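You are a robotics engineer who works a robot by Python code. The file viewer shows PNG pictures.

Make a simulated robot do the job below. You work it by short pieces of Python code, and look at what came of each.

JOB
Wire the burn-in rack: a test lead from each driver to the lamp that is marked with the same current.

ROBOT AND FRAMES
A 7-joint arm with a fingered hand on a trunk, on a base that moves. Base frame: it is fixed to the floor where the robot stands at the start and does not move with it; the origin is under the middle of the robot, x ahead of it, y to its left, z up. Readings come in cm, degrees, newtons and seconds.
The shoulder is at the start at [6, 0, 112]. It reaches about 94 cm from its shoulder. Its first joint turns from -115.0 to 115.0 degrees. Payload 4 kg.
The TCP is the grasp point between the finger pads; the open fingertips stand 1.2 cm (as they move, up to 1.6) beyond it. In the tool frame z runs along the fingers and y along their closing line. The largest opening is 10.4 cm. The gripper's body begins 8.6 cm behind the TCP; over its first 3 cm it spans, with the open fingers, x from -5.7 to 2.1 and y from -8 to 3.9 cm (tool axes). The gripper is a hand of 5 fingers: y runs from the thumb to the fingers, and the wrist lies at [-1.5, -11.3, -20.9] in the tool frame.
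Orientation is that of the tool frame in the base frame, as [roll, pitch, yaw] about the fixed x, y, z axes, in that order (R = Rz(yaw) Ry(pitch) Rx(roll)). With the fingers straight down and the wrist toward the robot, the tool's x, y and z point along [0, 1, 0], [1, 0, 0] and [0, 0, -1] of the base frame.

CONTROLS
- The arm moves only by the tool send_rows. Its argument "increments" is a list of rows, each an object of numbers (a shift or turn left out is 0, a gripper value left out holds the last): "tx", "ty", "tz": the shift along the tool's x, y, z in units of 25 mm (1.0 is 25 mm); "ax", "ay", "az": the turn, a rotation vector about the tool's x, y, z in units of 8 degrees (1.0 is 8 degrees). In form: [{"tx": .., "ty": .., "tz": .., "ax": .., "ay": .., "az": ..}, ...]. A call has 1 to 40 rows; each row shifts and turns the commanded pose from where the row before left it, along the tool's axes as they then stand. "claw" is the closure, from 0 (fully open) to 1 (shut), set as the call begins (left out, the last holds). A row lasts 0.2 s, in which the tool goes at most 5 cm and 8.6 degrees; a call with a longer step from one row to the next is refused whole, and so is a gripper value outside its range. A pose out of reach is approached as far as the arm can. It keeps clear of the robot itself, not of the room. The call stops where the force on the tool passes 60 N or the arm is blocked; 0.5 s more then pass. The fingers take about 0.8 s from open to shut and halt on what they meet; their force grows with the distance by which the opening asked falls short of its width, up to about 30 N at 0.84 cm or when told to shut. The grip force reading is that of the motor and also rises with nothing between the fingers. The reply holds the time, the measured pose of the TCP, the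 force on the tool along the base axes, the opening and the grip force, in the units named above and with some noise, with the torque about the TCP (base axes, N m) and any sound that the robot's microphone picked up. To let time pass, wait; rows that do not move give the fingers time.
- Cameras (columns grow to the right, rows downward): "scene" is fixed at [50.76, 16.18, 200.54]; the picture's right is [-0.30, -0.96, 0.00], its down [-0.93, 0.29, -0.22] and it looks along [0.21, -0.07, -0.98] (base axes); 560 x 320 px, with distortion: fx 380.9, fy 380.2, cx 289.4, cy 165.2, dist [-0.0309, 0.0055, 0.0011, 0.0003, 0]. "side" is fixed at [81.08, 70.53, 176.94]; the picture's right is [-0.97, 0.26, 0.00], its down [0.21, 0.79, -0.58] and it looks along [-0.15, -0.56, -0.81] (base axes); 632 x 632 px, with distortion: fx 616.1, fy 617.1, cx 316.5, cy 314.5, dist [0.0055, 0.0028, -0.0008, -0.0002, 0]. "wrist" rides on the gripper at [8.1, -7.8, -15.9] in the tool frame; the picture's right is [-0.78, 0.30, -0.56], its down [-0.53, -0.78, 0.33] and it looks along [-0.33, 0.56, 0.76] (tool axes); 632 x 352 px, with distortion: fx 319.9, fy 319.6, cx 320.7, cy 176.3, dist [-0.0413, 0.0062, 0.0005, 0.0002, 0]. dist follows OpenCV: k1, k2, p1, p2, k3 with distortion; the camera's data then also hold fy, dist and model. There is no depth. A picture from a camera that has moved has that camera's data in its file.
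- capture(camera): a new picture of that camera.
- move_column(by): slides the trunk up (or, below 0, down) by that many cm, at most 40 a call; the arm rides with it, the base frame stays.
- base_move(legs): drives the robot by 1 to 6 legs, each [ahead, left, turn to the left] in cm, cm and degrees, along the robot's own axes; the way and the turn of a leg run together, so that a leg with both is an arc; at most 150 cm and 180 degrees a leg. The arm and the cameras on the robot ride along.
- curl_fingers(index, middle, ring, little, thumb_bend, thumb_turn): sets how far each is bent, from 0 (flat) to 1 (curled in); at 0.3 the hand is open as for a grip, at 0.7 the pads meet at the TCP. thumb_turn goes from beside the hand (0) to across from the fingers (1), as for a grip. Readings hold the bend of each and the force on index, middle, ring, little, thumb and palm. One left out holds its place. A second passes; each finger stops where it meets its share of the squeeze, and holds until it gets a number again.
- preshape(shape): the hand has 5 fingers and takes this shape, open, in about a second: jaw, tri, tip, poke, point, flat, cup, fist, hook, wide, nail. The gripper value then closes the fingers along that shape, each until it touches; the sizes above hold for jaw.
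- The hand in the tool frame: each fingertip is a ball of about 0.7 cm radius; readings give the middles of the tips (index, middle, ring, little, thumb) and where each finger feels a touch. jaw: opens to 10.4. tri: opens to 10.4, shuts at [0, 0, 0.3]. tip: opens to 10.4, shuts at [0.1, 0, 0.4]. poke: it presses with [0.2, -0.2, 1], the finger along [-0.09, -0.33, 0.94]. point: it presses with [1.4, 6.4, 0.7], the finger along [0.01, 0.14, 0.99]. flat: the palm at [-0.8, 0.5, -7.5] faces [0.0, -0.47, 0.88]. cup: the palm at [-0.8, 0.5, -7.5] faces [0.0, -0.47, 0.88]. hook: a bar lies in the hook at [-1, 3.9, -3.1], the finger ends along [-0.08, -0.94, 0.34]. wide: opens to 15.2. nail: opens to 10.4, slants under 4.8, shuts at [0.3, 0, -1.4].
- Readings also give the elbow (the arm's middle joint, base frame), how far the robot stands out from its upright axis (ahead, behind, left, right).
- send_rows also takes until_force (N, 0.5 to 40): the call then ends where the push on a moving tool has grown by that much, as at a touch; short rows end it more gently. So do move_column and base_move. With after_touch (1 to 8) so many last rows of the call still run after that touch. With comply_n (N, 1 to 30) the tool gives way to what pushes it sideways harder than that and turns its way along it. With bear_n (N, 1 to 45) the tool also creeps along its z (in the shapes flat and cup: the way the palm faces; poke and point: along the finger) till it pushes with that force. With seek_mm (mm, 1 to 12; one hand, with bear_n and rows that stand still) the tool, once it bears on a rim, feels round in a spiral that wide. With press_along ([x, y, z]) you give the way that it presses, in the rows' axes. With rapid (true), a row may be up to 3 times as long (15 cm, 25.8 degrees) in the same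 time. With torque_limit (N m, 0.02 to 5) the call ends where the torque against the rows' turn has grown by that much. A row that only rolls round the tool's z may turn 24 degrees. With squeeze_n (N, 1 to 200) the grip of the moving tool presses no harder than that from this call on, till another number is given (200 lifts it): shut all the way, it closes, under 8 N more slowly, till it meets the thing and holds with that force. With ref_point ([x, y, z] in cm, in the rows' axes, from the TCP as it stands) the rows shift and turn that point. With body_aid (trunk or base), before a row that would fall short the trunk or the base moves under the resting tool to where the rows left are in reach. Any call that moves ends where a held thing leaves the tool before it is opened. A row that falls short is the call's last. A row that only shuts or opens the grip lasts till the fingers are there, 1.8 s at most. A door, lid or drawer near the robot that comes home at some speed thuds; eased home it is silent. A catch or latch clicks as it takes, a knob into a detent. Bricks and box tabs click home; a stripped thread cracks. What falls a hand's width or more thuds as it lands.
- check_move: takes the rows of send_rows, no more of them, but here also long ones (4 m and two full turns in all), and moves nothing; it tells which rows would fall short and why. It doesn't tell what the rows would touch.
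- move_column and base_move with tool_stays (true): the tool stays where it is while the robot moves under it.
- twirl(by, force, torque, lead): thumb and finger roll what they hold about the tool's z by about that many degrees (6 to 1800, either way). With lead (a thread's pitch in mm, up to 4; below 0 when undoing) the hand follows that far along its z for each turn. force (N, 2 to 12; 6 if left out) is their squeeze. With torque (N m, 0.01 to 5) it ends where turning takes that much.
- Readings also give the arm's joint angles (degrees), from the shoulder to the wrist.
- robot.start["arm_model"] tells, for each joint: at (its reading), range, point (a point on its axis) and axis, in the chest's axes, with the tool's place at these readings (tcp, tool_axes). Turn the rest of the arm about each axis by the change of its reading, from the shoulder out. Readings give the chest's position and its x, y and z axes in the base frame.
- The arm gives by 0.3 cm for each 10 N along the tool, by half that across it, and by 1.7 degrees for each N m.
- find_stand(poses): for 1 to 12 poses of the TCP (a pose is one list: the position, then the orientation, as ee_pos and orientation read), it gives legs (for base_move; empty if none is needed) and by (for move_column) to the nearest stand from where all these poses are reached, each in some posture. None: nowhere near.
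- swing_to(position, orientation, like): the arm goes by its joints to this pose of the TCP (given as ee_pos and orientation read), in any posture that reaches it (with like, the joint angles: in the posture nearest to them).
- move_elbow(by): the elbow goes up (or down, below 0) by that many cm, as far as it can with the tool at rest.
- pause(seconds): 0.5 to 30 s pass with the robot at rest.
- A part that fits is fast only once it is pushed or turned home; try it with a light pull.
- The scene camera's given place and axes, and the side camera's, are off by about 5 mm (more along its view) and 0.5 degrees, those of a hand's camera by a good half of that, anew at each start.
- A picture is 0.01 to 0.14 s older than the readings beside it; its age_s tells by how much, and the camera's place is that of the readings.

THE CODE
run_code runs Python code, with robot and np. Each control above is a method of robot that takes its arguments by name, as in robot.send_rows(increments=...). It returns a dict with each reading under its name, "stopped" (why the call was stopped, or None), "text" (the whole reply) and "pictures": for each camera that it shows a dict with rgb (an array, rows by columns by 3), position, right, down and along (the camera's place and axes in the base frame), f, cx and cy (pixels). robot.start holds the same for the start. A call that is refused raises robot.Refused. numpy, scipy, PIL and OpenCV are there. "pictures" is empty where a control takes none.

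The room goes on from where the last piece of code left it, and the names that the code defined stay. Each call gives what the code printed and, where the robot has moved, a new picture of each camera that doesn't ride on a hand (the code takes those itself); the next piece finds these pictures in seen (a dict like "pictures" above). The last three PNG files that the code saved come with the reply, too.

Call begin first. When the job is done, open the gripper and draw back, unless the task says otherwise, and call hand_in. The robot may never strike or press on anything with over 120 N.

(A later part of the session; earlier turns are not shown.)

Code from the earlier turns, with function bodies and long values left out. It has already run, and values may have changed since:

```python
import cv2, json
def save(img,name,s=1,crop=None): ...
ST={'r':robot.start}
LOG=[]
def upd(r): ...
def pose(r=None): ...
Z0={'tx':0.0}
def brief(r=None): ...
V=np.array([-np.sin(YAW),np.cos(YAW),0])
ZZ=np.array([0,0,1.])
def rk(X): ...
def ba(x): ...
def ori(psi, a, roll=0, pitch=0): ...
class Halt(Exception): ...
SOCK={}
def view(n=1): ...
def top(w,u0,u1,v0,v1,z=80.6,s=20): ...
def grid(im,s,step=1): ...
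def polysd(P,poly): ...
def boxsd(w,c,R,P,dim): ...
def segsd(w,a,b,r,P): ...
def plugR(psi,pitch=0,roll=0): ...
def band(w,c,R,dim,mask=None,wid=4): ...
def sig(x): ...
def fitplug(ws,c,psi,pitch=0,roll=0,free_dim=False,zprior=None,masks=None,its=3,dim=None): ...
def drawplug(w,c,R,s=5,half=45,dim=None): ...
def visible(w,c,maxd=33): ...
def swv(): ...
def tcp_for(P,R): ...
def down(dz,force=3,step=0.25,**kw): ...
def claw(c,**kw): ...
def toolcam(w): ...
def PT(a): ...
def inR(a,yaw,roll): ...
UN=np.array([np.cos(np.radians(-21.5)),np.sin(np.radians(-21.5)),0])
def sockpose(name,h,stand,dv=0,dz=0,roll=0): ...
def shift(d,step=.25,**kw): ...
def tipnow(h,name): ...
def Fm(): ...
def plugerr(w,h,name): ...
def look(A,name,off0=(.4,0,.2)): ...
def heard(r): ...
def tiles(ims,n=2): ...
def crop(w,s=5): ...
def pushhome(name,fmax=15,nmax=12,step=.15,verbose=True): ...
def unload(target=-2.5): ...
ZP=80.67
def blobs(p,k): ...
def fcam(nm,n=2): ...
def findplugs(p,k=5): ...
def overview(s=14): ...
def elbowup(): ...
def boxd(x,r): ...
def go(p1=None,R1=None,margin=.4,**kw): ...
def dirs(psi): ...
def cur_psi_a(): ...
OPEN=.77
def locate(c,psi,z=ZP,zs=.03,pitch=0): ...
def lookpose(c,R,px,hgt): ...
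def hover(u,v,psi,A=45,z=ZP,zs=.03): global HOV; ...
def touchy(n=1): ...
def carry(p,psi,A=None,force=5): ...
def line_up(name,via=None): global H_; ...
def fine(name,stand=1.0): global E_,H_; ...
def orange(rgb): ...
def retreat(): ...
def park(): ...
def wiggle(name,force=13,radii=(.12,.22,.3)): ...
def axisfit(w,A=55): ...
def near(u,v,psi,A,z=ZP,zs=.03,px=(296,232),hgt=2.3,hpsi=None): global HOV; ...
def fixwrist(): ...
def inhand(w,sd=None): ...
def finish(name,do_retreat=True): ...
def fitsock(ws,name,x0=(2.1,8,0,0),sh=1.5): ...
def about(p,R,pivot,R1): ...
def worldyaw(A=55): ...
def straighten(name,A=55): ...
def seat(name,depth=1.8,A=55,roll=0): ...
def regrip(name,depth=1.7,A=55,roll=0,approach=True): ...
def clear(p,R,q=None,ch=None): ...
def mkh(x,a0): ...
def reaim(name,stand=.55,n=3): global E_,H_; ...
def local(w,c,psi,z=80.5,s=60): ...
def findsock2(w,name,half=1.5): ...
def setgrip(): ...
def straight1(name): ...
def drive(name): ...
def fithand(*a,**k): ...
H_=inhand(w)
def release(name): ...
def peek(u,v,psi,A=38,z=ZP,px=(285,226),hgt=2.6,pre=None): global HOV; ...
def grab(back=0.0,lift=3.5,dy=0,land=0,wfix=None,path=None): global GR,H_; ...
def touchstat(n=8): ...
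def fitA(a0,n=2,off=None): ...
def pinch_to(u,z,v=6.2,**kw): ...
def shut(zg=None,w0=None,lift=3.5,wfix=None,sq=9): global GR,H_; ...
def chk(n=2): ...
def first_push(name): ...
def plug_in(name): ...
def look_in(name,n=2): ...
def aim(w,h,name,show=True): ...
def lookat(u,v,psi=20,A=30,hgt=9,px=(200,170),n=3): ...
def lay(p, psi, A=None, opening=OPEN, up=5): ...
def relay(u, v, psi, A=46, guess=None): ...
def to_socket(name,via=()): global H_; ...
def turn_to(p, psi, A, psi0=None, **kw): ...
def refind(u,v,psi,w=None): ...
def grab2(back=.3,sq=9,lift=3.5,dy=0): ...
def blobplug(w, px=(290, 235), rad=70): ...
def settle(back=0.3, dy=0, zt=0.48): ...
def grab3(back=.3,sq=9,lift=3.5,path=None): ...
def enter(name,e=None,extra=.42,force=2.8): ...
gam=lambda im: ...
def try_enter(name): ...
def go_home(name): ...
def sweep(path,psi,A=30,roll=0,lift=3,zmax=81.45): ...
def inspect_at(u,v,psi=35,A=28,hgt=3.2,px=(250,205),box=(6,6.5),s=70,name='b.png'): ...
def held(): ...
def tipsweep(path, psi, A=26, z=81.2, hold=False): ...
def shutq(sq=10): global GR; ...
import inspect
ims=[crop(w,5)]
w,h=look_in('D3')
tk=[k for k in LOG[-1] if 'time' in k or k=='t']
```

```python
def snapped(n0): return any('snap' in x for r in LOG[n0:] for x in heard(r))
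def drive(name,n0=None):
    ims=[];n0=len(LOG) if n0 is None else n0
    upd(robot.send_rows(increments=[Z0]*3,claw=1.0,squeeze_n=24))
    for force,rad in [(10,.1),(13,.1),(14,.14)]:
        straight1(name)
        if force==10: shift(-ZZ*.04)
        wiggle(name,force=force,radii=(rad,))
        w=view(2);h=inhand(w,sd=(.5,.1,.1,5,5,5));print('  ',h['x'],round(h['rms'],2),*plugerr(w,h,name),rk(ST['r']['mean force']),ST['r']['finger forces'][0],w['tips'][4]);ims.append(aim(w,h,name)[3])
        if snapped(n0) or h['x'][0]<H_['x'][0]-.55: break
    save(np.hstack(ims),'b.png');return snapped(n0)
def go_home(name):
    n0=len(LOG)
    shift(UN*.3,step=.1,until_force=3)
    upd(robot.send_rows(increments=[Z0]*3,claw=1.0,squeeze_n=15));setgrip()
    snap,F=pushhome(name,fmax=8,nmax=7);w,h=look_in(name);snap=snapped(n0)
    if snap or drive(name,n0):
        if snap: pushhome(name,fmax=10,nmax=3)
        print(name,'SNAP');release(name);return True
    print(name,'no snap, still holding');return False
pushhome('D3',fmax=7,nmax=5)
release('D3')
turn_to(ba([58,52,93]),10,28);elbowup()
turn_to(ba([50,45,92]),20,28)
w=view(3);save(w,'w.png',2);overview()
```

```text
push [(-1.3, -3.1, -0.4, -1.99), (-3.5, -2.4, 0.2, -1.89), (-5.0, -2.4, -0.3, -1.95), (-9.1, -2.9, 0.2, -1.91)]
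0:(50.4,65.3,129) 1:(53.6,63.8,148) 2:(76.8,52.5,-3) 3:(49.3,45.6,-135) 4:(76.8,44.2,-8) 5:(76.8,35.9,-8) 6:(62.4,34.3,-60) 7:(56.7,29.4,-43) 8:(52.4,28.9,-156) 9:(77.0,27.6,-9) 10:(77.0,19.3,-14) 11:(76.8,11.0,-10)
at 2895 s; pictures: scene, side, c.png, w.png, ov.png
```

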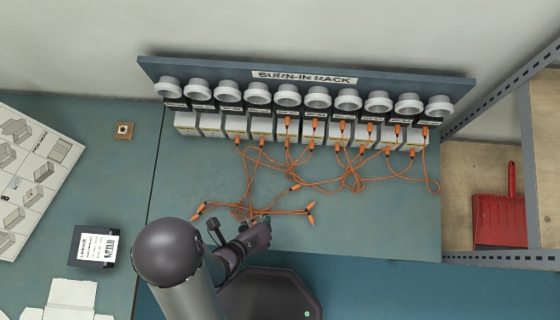

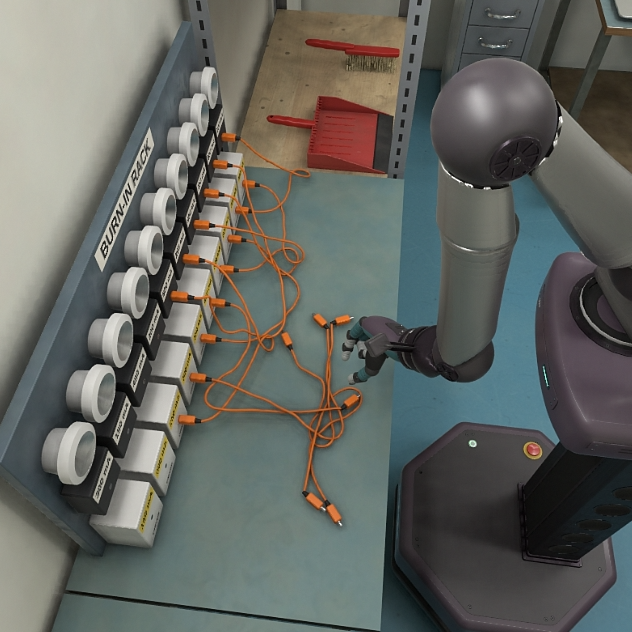

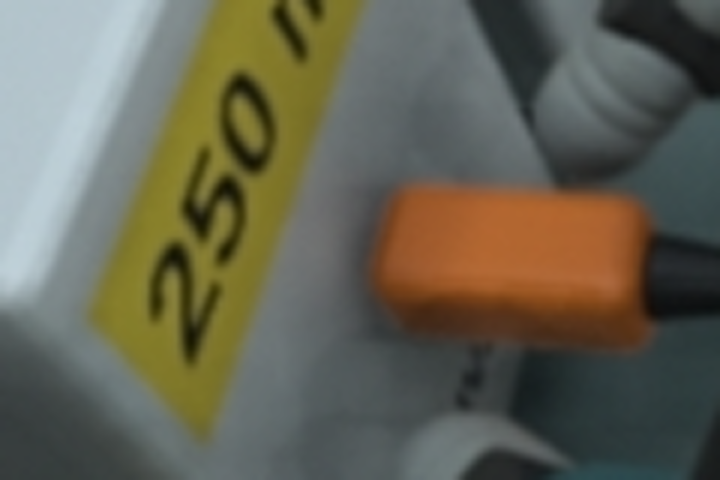

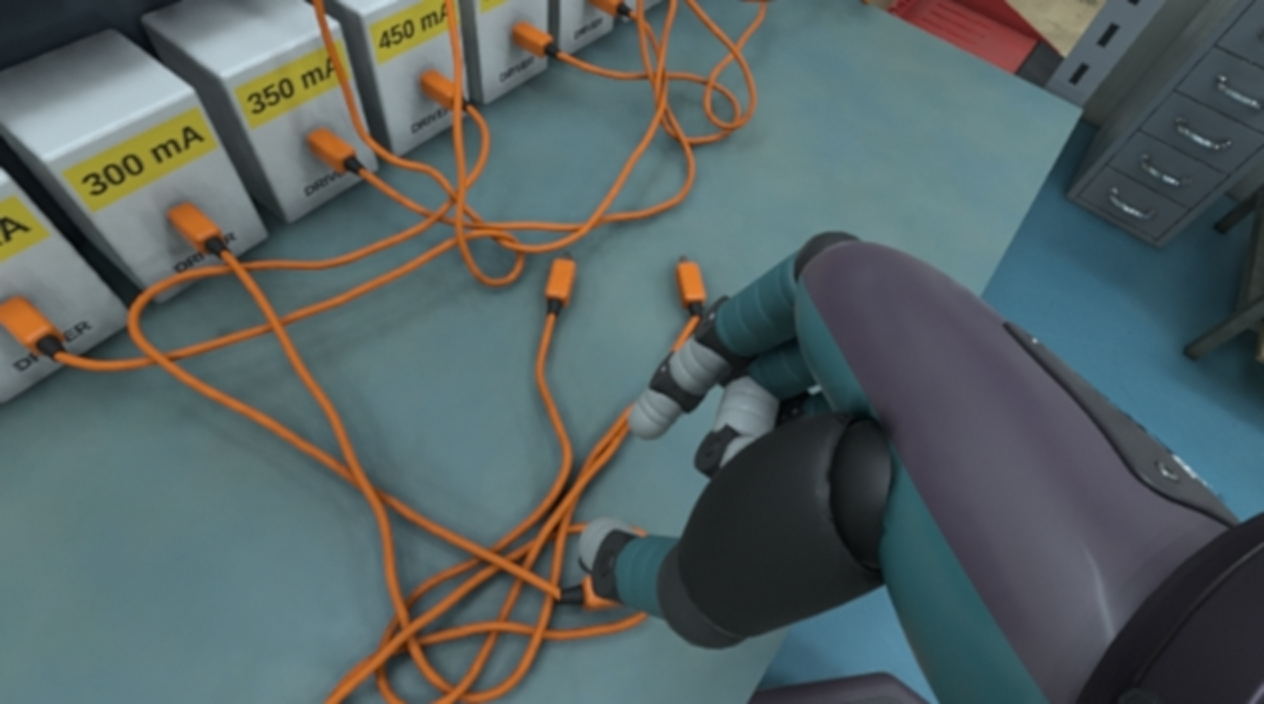

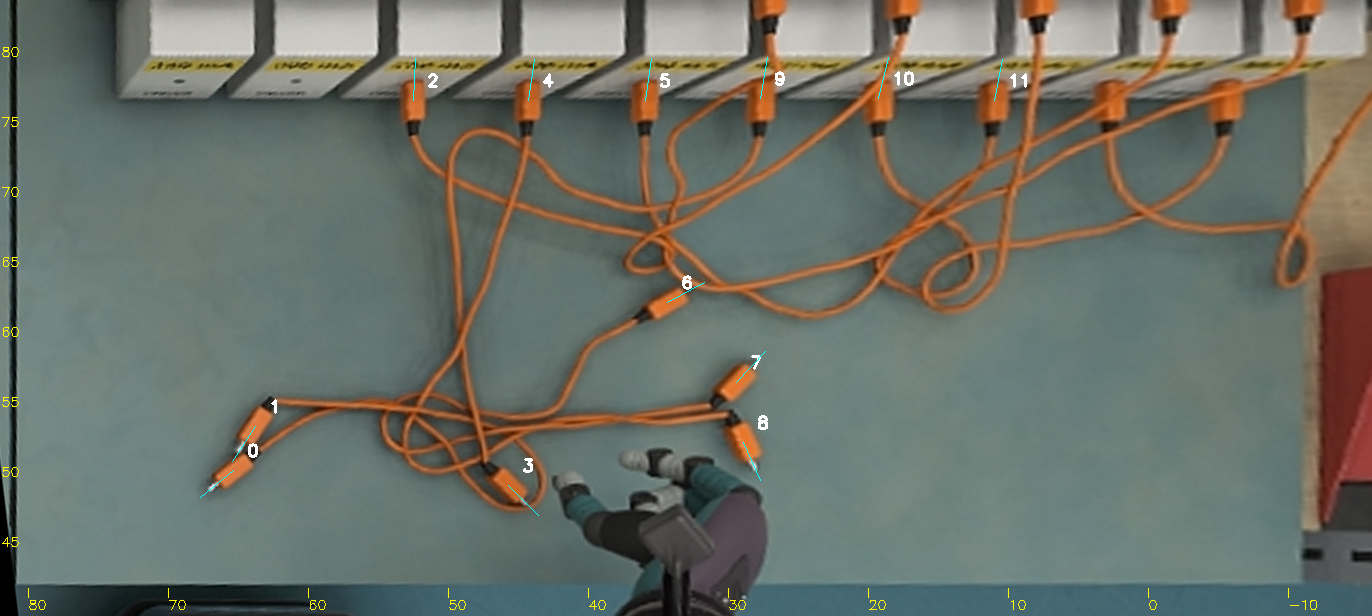

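```python
claw(OPEN)
turn_to(ba([54,44,92]),-60,32);elbowup()
x=peek(49.3,45.6,-132,A=33,pre=[52,45,90],hgt=3)
```

```text
peek [  50.74   45.49   83.39 -137.49  -24.7    13.3 ] 1.21 [525] t2909 p[65.75, 24.01, 84.03] o[-179.9, -33.3, -153.5] F[-0.44, -0.08, 0.11] gap2.44 gf0.0 q[16, 84, 38, 68, 152, -87, 76] stop:None 41 (np.float64(6.029059386629638), 'table', 10)
at 2909 s; pictures: scene, side, a.png, w.png
```

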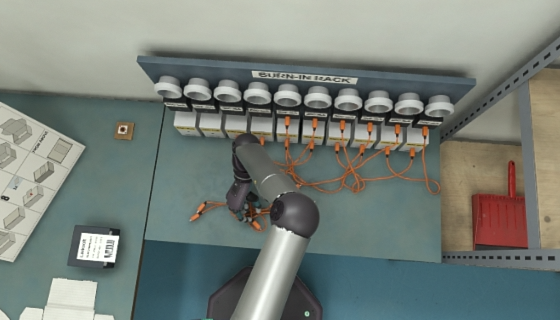

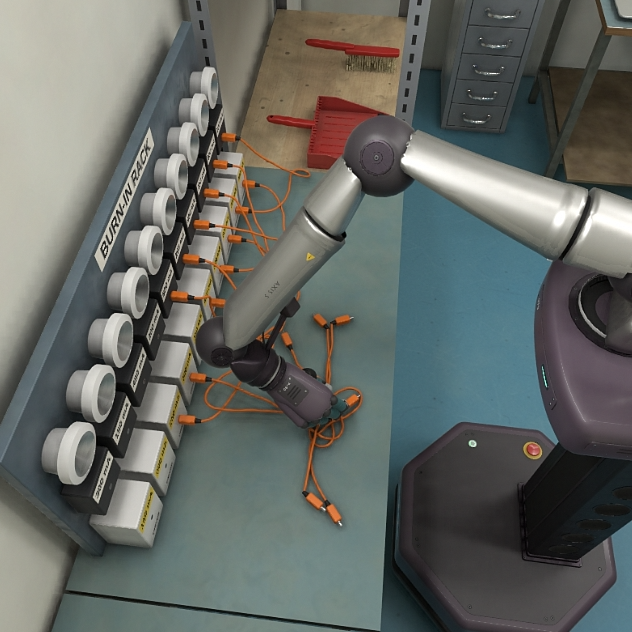

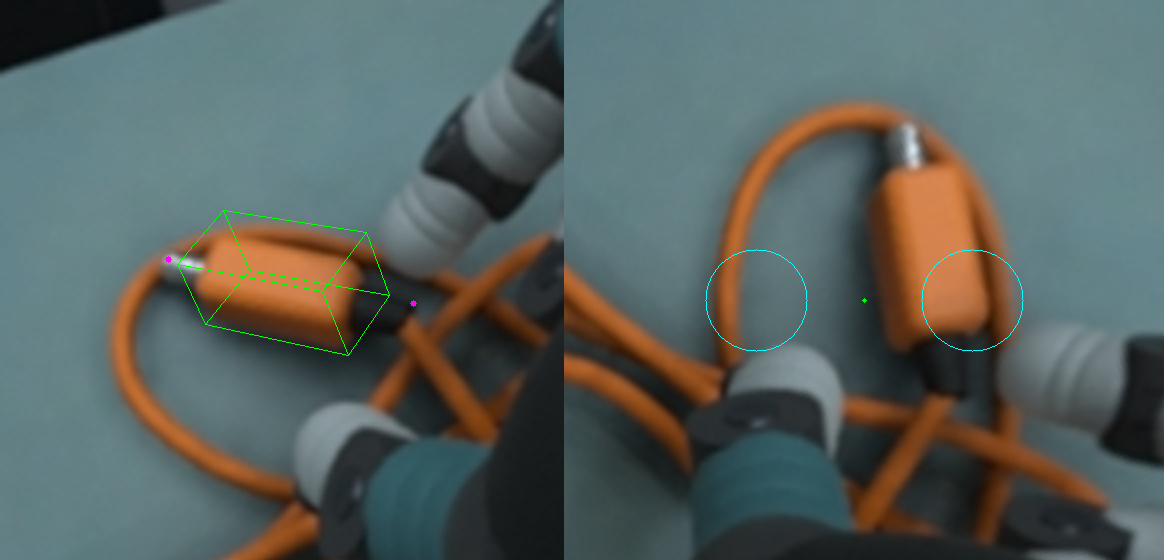

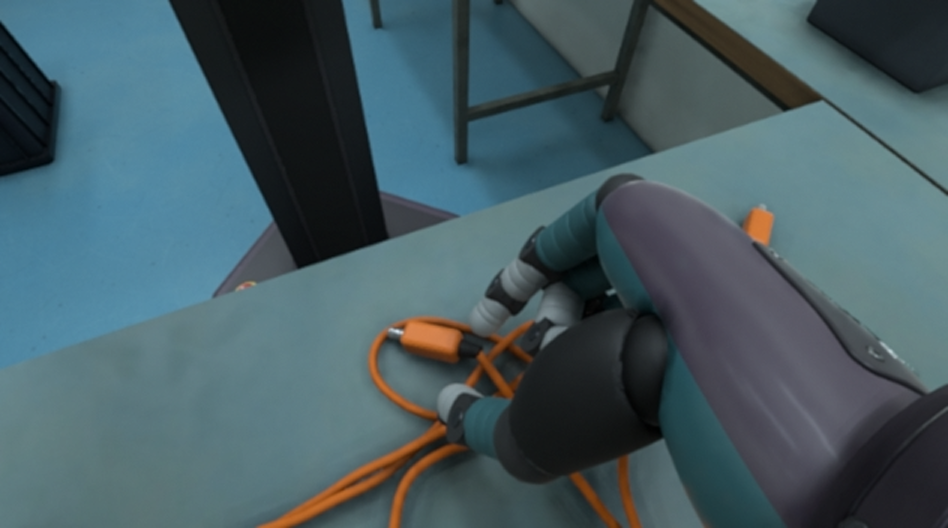

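```python
w=view(3)
for dp in (-135,-128):
    x,e,n=fitplug([w],ba([49.4,45.7,ZP]),dp,zprior=(ZP,.01),its=3);print(x[:6],e,n)
```

```text
[  49.18   45.82   80.67 -122.88   -7.09   14.4 ] 0.3427308824129435 [538]
[  49.18   45.82   80.67 -122.99   -7.27   14.41] 0.3441406863254519 [539]
at 2910 s; pictures: scene, side
```

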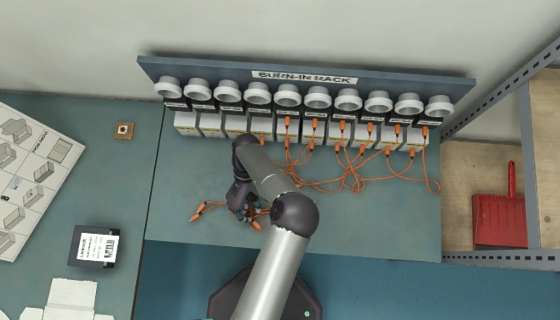

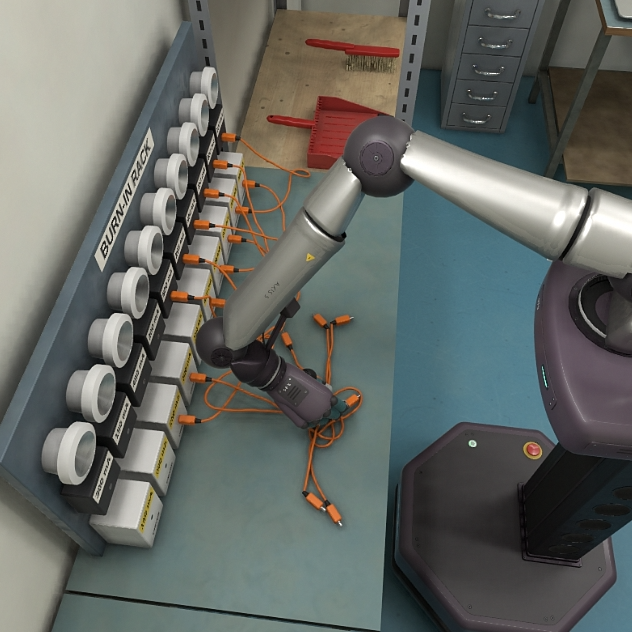

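```python
print(blobplug(w))
ims=[]
for (u,v,ps) in [(49.33,45.7,-128),(49.45,45.75,-130)]:
    ims.append(drawplug(w,ba([u,v,ZP]),plugR(ps,-2,0),s=6,half=45))
ims.append(cv2.resize(local(w,ba([49.35,45.7,ZP]),-129,z=80.27),(ims[0].shape[1],ims[0].shape[0])))
save(np.hstack(ims),'a.png')
```

```text
(np.float64(49.27706009676883), np.float64(45.86208490012041), np.float64(-128.0988807983294))
at 2910 s; pictures: a.png
```

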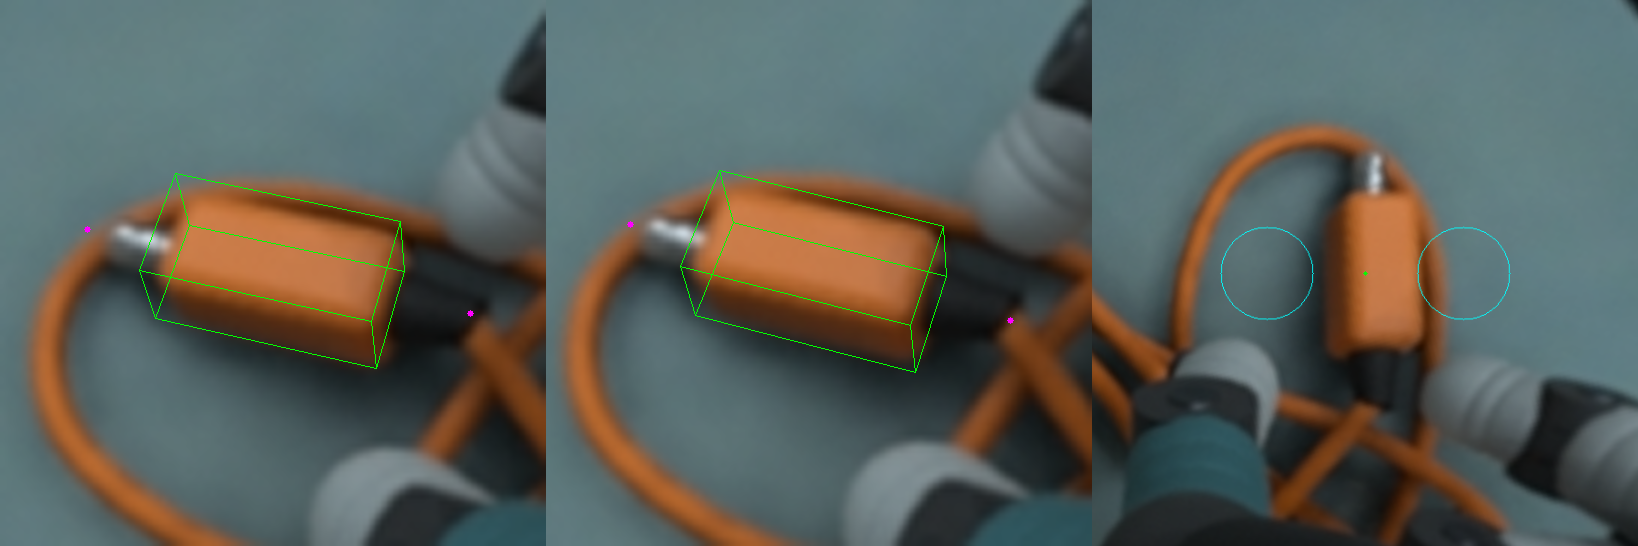

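```python
HOV=dict(c=ba([49.33,45.72,80.8]),psi=-126,A=31,pitch=-8)
c=HOV['c'];R=ori(-126,31);d,y=dirs(-126)
go(tcp_for(c+ZZ*1.7-d*.3-y*.45,R),R,quiet=True,step=.8,until_force=5)
r=down(pose()[0][2]-81.5,force=2,step=.15);r=upd(robot.pause(seconds=.5))
print(r['ee_pos'][2],r['finger forces'],r.get('touch'),rk(r['mean force']))
p,R=pose();print([np.round(rk(p+R@np.array(t)),2) for t in r['fingertips']])
w0=view(2);save(crop(w0,7),'b.png')
```

```text
81.77 [0.1, 0.0, 0.0, 0.1, 0.0, 0.1] None [-0.21 -0.36 -0.3 ]
[array([48.33, 46.71, 81.41]), array([51.98, 48.09, 85.36]), array([53.36, 49.29, 85.23]), array([54.2 , 50.41, 85.25]), array([51.45, 44.53, 81.49])]
at 2915 s; pictures: scene, side, b.png
```

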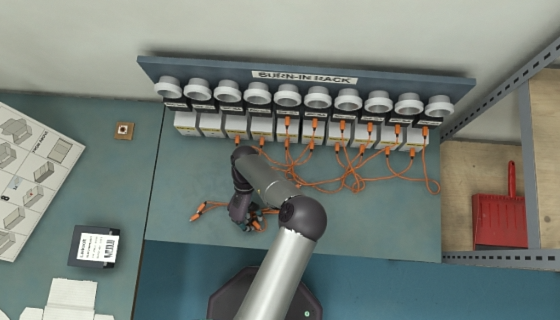

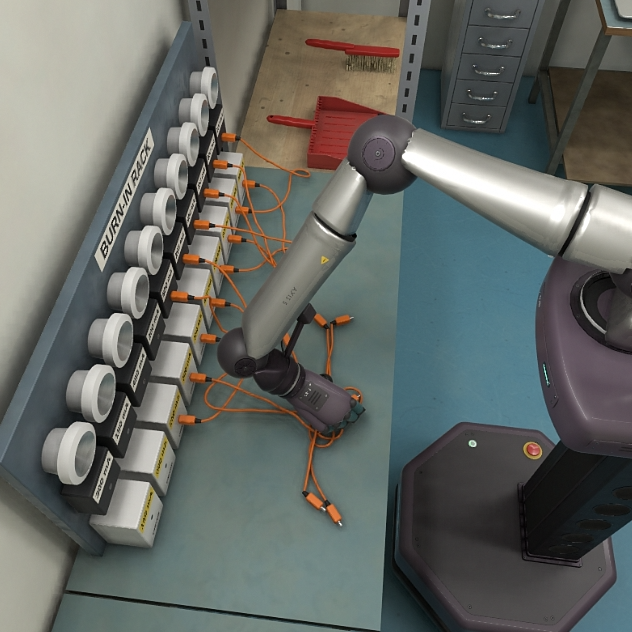

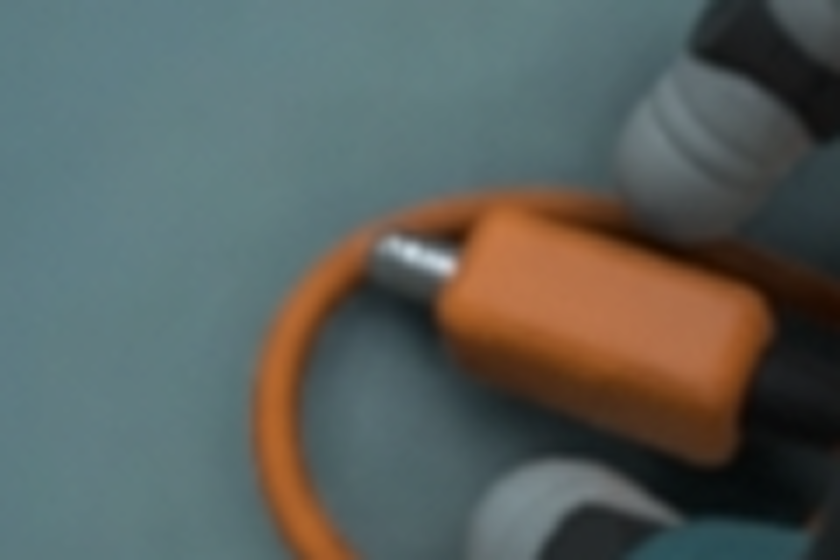

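```python
r=down(.33,force=2,step=.11);r=upd(robot.pause(seconds=.5))
print(r['ee_pos'][2],r['finger forces'],r.get('touch'))
if r['ee_pos'][2]>81.55 and max(r['finger forces'])<.4: r=down(r['ee_pos'][2]-81.45,force=2,step=.1);print(r['ee_pos'][2],r['finger forces'])
w0=view(1);shutq(12);w1=view(1)
go(pose()[0]+ZZ*2,step=.6,fix=False,quiet=True);w2,h=chk()
save(np.hstack([crop(w0,5),crop(w1,5),crop(w2,5)]),'b.png');save(w2,'w.png',1.5)
```

```text
81.4 [0.0, 0.0, 0.1, 0.0, 0.1, 0.0] None
 shut 0.5 [12.2, 0.0, 0.0, 0.1, 12.4, 0.1] [0.13, 1.03, 0.53] [-0.09, -1.2, 0.33] True
  chk [49.8 45.7 83.4] [ 0.46 -0.09  0.56 40.   -1.4  -2.86] 0.16 F [ 0.05 -0.2   0.1 ] f 12.5 0.5 [0.13, 1.03, 0.53] [-0.09, -1.2, 0.33]
at 2922 s; pictures: scene, side, b.png, w.png
```

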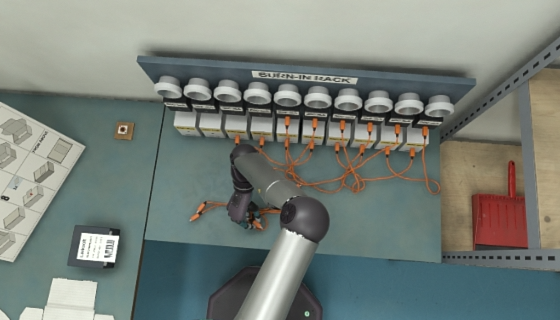

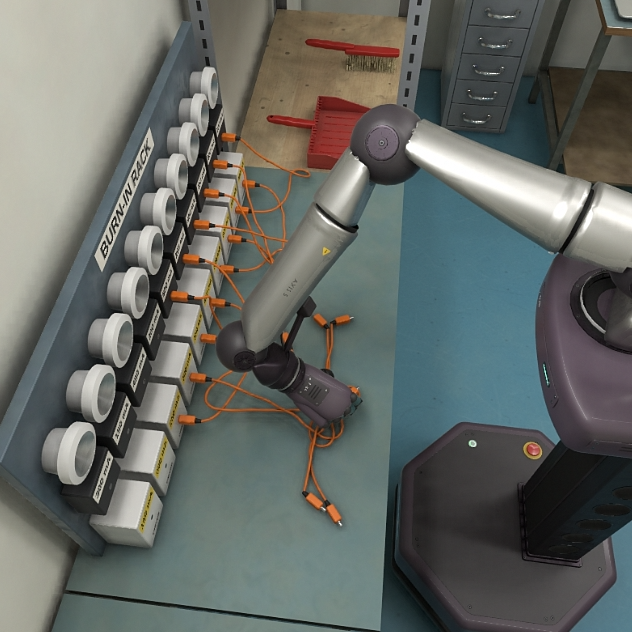

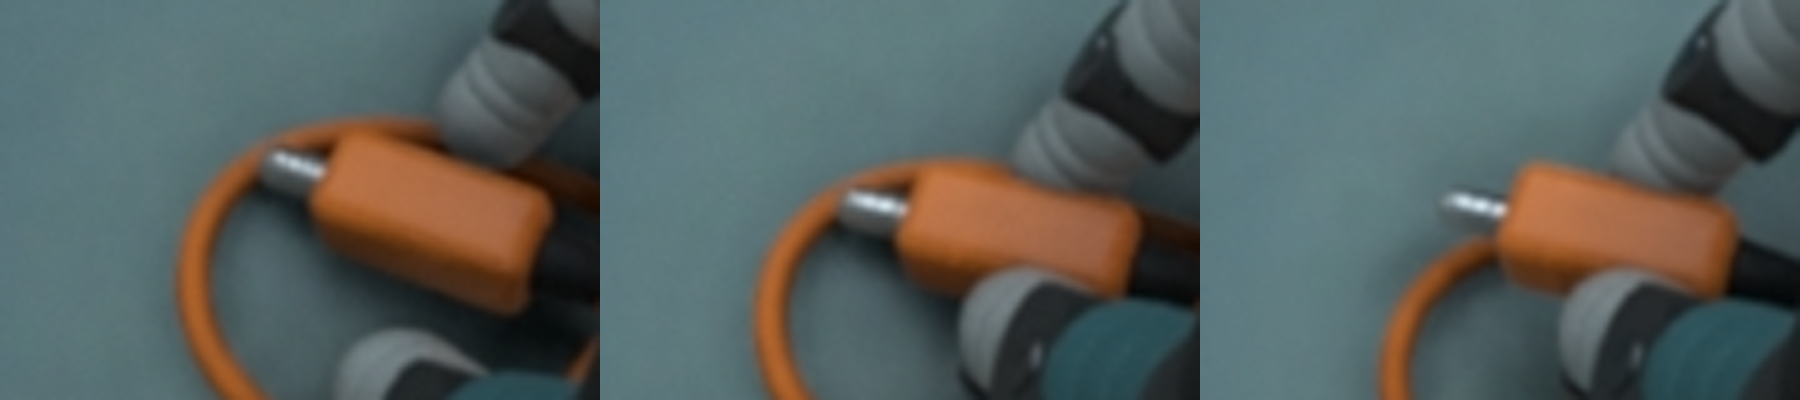

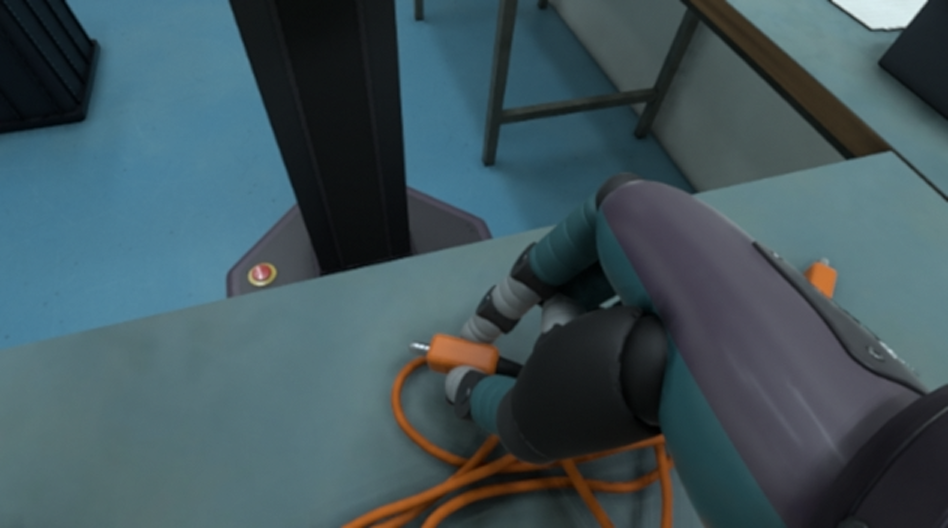

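```python
GR['A']=36
carry(ba([52,43,87]),-100);chk(1)
carry(ba([57,41,90]),-60);w,h=chk(1)
GR['A']=40
carry(ba([63,45,93]),-20);w,h=chk(2);save(w,'w.png',1.5);save(h['im'],'b.png');print(brief(),swv())
```

```text
chk [52.  43.3 87. ] [ 0.5  -0.07  0.56 36.88 -3.91 -4.01] 0.19 F [-0.08  0.2   0.  ] f 12.4 0.51 [0.13, 1.03, 0.53] [-0.09, -1.2, 0.33]
  chk [57.  41.  89.9] [ 0.54 -0.05  0.36 21.28  1.3  20.02] 0.36 F [0.21 0.24 0.06] f 12.3 0.47 [0.13, 1.03, 0.53] [-0.09, -1.2, 0.33]
  chk [63.1 44.8 93.1] [ 0.64 -0.04  0.43 21.66  0.19 17.89] 0.29 F [ 0.19 -0.15 -0.1 ] f 12.8 0.37 [0.13, 1.03, 0.53] [-0.02, -1.15, 0.37]
t2935 p[75.11, 18.43, 93.1] o[-179.7, -40.0, -41.8] F[0.12, -0.21, -0.1] gap0.37 gf11.9 q[-14, 57, 12, 103, 100, -64, 32] stop:None 10.612650346089287
at 2935 s; pictures: scene, side, w.png, b.png
```

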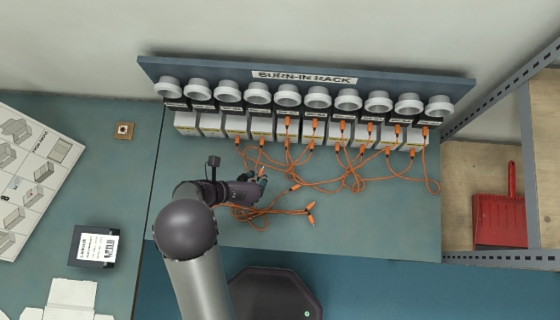

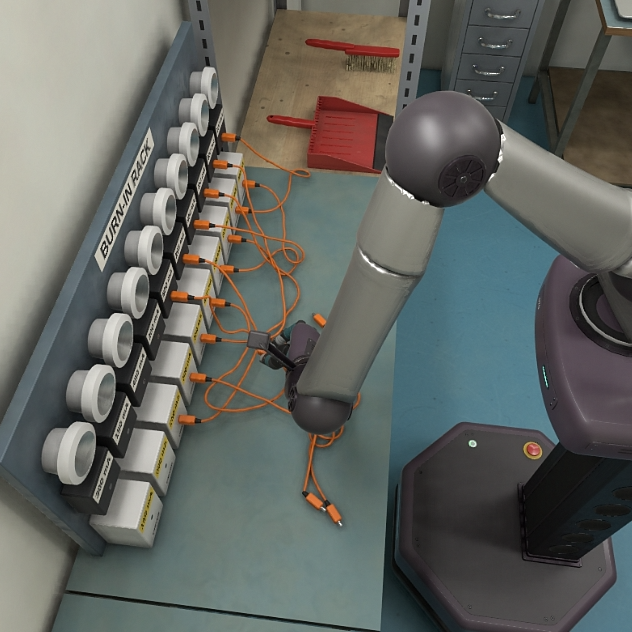

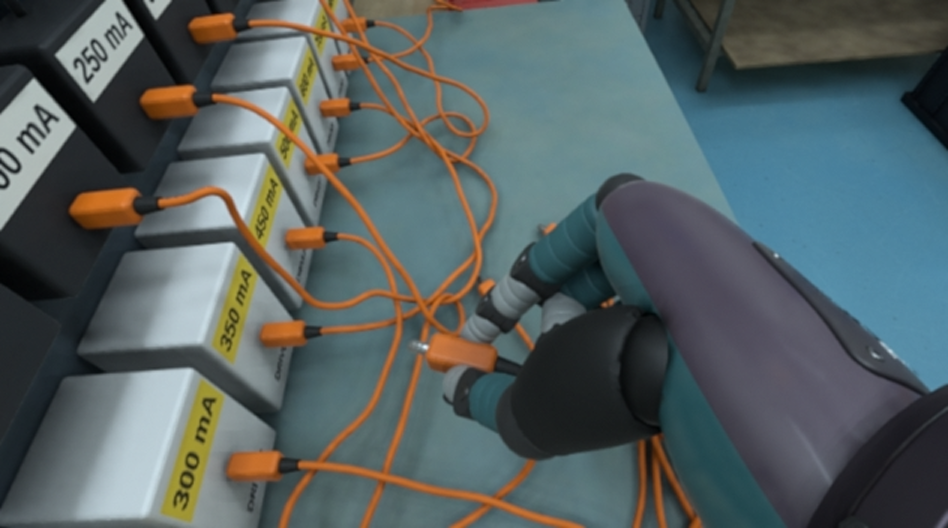

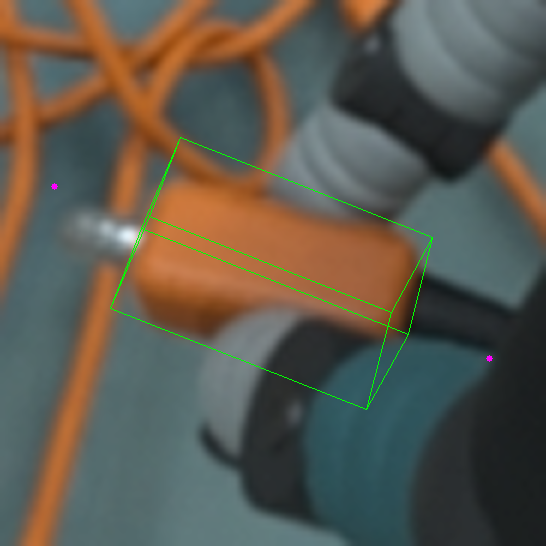

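```python
carry(ba([69,51,96]),0);chk(1)
carry(ba([73.5,54.2,97]),0);elbowup();w,h=chk(2);save(w,'w.png',1.5);save(h['im'],'b.png');print(brief(),swv())
```

```text
chk [68.9 51.1 96. ] [ 0.63 -0.06  0.51 36.79 -3.37 -6.87] 0.22 F [-0.39  0.27 -0.62] f 13.2 0.38 [0.13, 1.03, 0.53] [-0.05, -1.15, 0.33]
  chk [73.5 54.3 97.1] [ 0.56 -0.01  0.57 38.66 -2.2  -3.31] 0.1 F [-0.21  0.29  0.04] f 12.5 0.29 [0.07, 1.15, 0.47] [-0.17, -1.04, 0.3]
t2944 p[88.28, 23.42, 97.09] o[-179.6, -40.3, -21.8] F[-0.09, 0.35, 0.04] gap0.29 gf12.1 q[-16, 57, 14, 90, 94, -60, 13] stop:None 12.091449480835209
at 2944 s; pictures: scene, side, w.png, b.png
```

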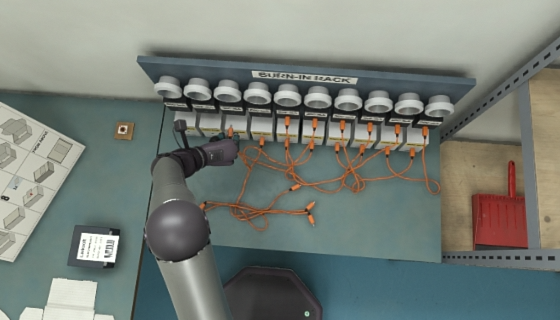

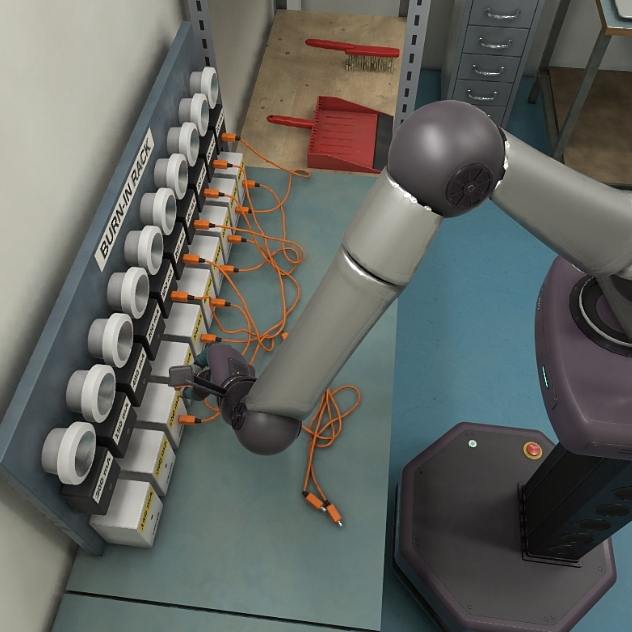

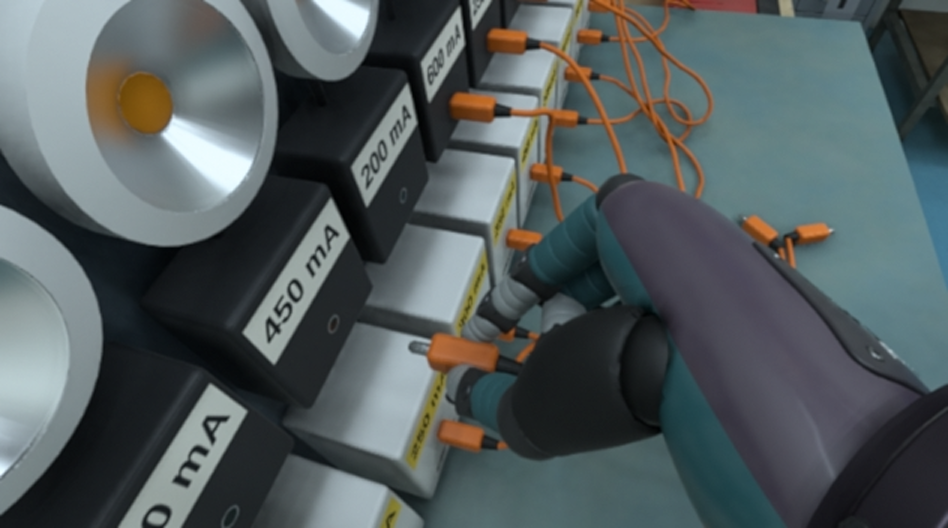

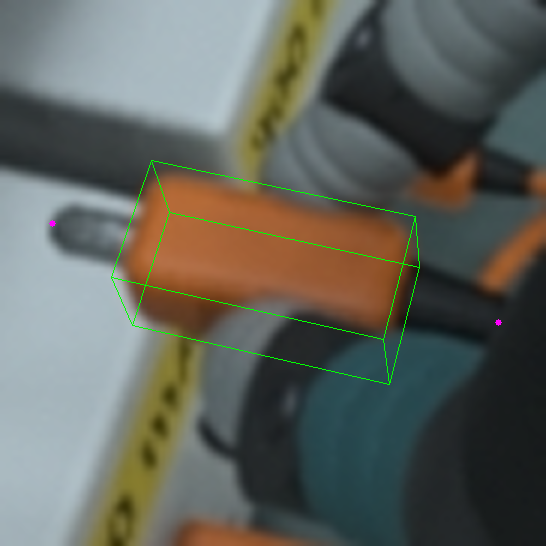

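```python
GR['A']=38.7;GR.pop('best',None)
fine('L3');try_enter('L3')
```

```text
b [ 0.55 -0.01  0.58 38.7  -2.11 -3.2 ] 0.1
 c [ 0.56  0.    0.59 38.35 -2.22 -5.45] 0.1 aim [ 1.08 -0.01 -0.06] 0.92 [ 0.87 -1.66] F [ 0.14 -0.15 -0.42] t2947 p[90.86, 22.29, 96.98] o[179.7, -38.8, -23.4] F[0.07, -0.19, -0.42] gap0.29 gf12.0 q[-15, 60, 15, 82, 97, -62, 6] stop:None 13
  reaim [0.53 0.06 0.12] side -0.01 0.97
 enter depth 0.19 [ 0.39 -0.13  0.08] F [-1.58 -0.3  -0.31] [] stopped
 in [ 0.48 -0.02  0.59 38.87 -5.56 -4.03] 0.1 centre [-2.11 -0.19  0.06] yaw 3.6 pitch -0.1 tcp [-2.59 -0.19  0.65] F [-1.53 -0.1  -0.26] f 12.8
at 2952 s; pictures: scene, side, a.png, w.png, b.png
```

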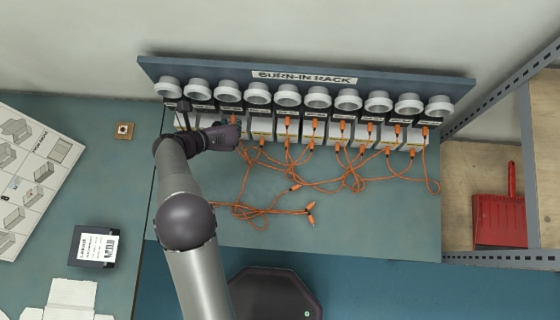

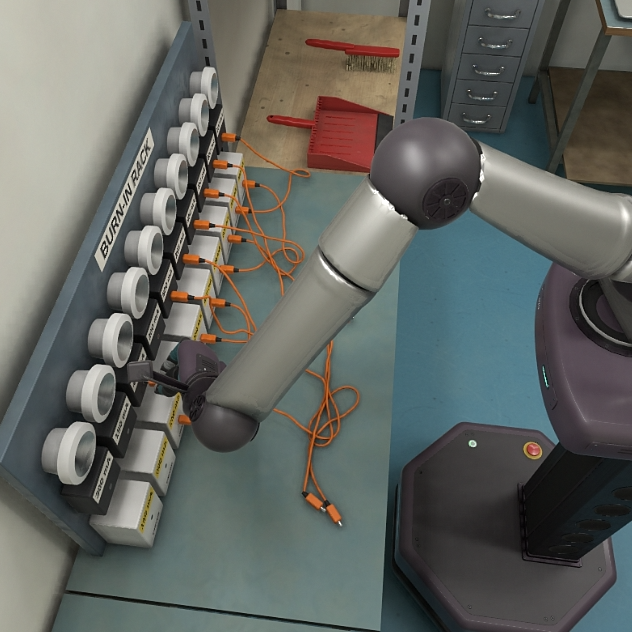

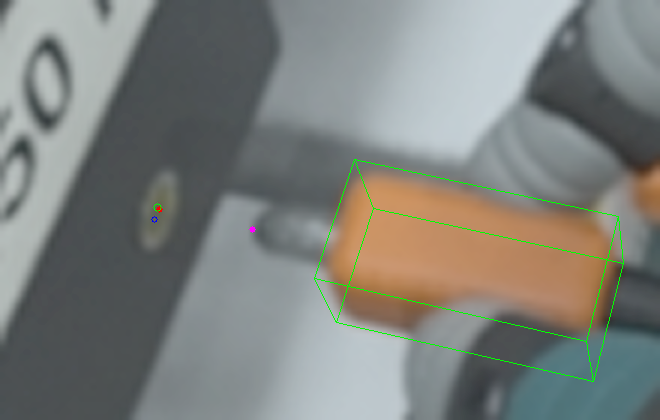

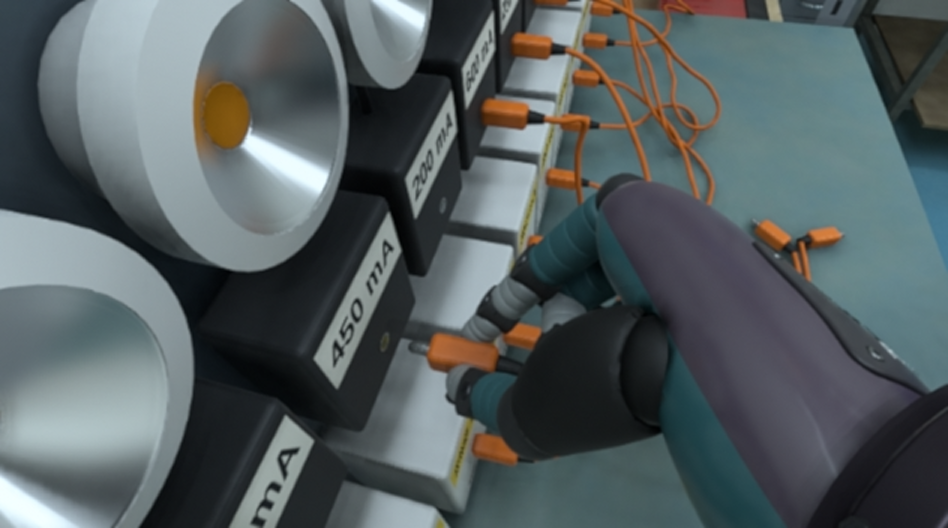

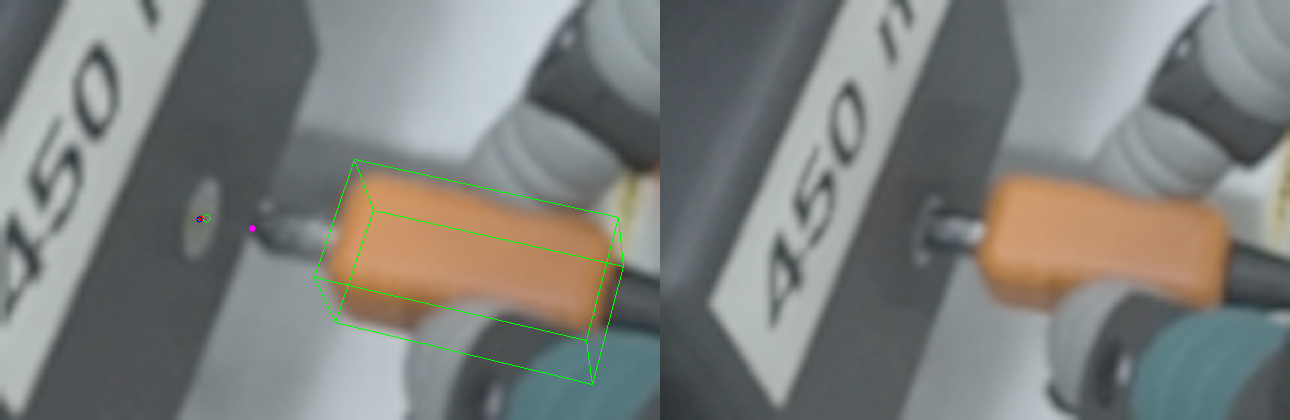

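```python
shift(V*.06);go_home('L3')
```

```text
push [(-4.8, -0.3, 0.2, -2.44), (-6.6, -0.2, 0.2, -2.25), (-7.9, -0.1, 0.2, -2.35), (-10.1, -0.2, 0.3, -2.12)]
 in [ 0.4  -0.01  0.57 39.39 -5.71 -5.89] 0.1 centre [-1.73 -0.15  0.16] yaw 3.5 pitch -0.9 tcp [-2.13 -0.14  0.74] F [-10.36  -0.89   0.52] f 16.5
 wiggle 0.1 [-9.54  0.74  0.6 ] [-1.8  -0.    0.57] ['heard: snap'] None
   [ 0.46 -0.03  0.55 37.7  -6.09 -4.07] 0.12 centre [-1.34 -0.02  0.03] yaw -0.1 pitch 1.4 [-9.88  1.04  0.09] 24.1 [-0.09 -1.1   0.26]
L3 SNAP
at 2975 s; pictures: scene, side, b.png, c.png
```

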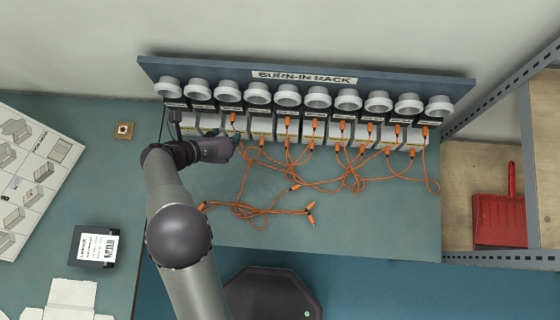

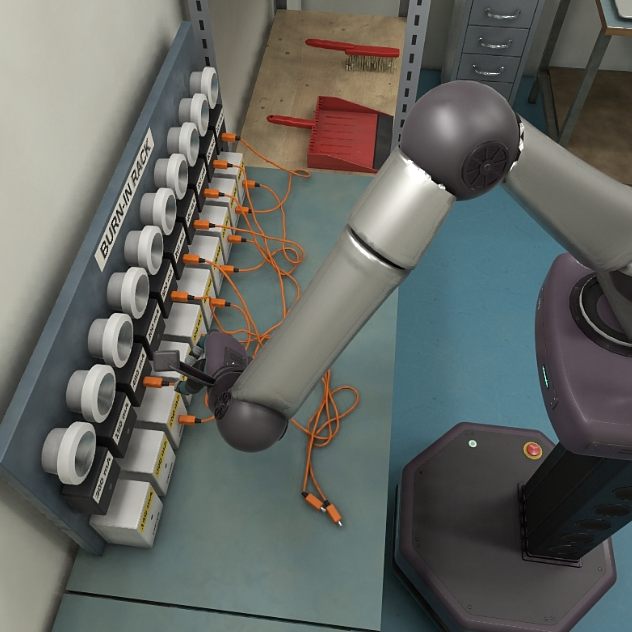

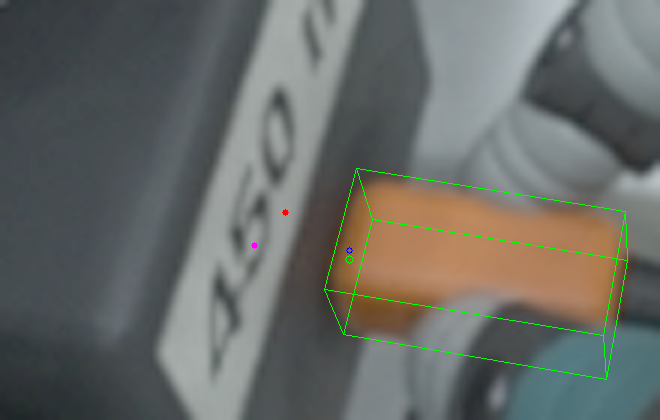

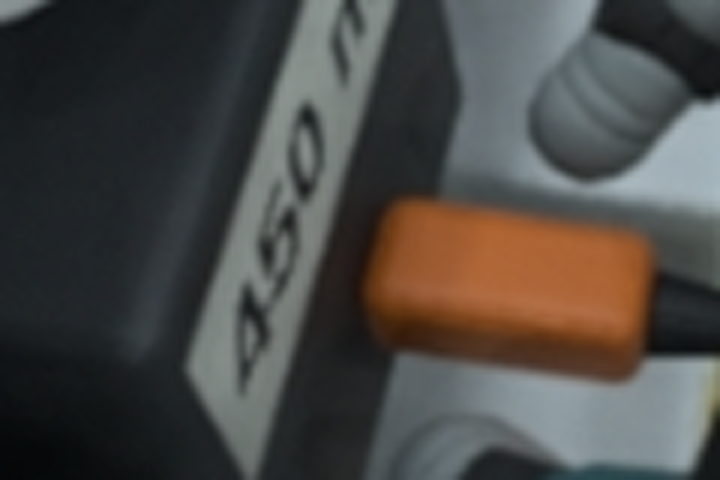

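```python
go(ba([62,54,101]),fix=False,quiet=True,until_force=5)
turn_to(ba([55,48,94]),15,28);elbowup()
turn_to(ba([49,42,90]),25,28)
w=view(3);save(w,'w.png',2);overview()
u0,u1,v0,v1,s=45,62,38,60,55
im=top(w,u0,u1,v0,v1,z=80.5,s=s).copy();save(im,'b.png')
```

```text
0:(50.4,65.3,130) 1:(53.6,63.9,146) 2:(76.8,52.4,-1) 3:(76.8,44.5,-8) 4:(76.8,35.9,-9) 5:(62.3,34.3,-63) 6:(56.7,29.4,-43) 7:(52.5,28.8,-156) 8:(76.9,27.6,-7) 9:(77.0,19.3,-14) 10:(76.8,11.0,-10)
at 2984 s; pictures: scene, side, w.png, ov.png, b.png
```

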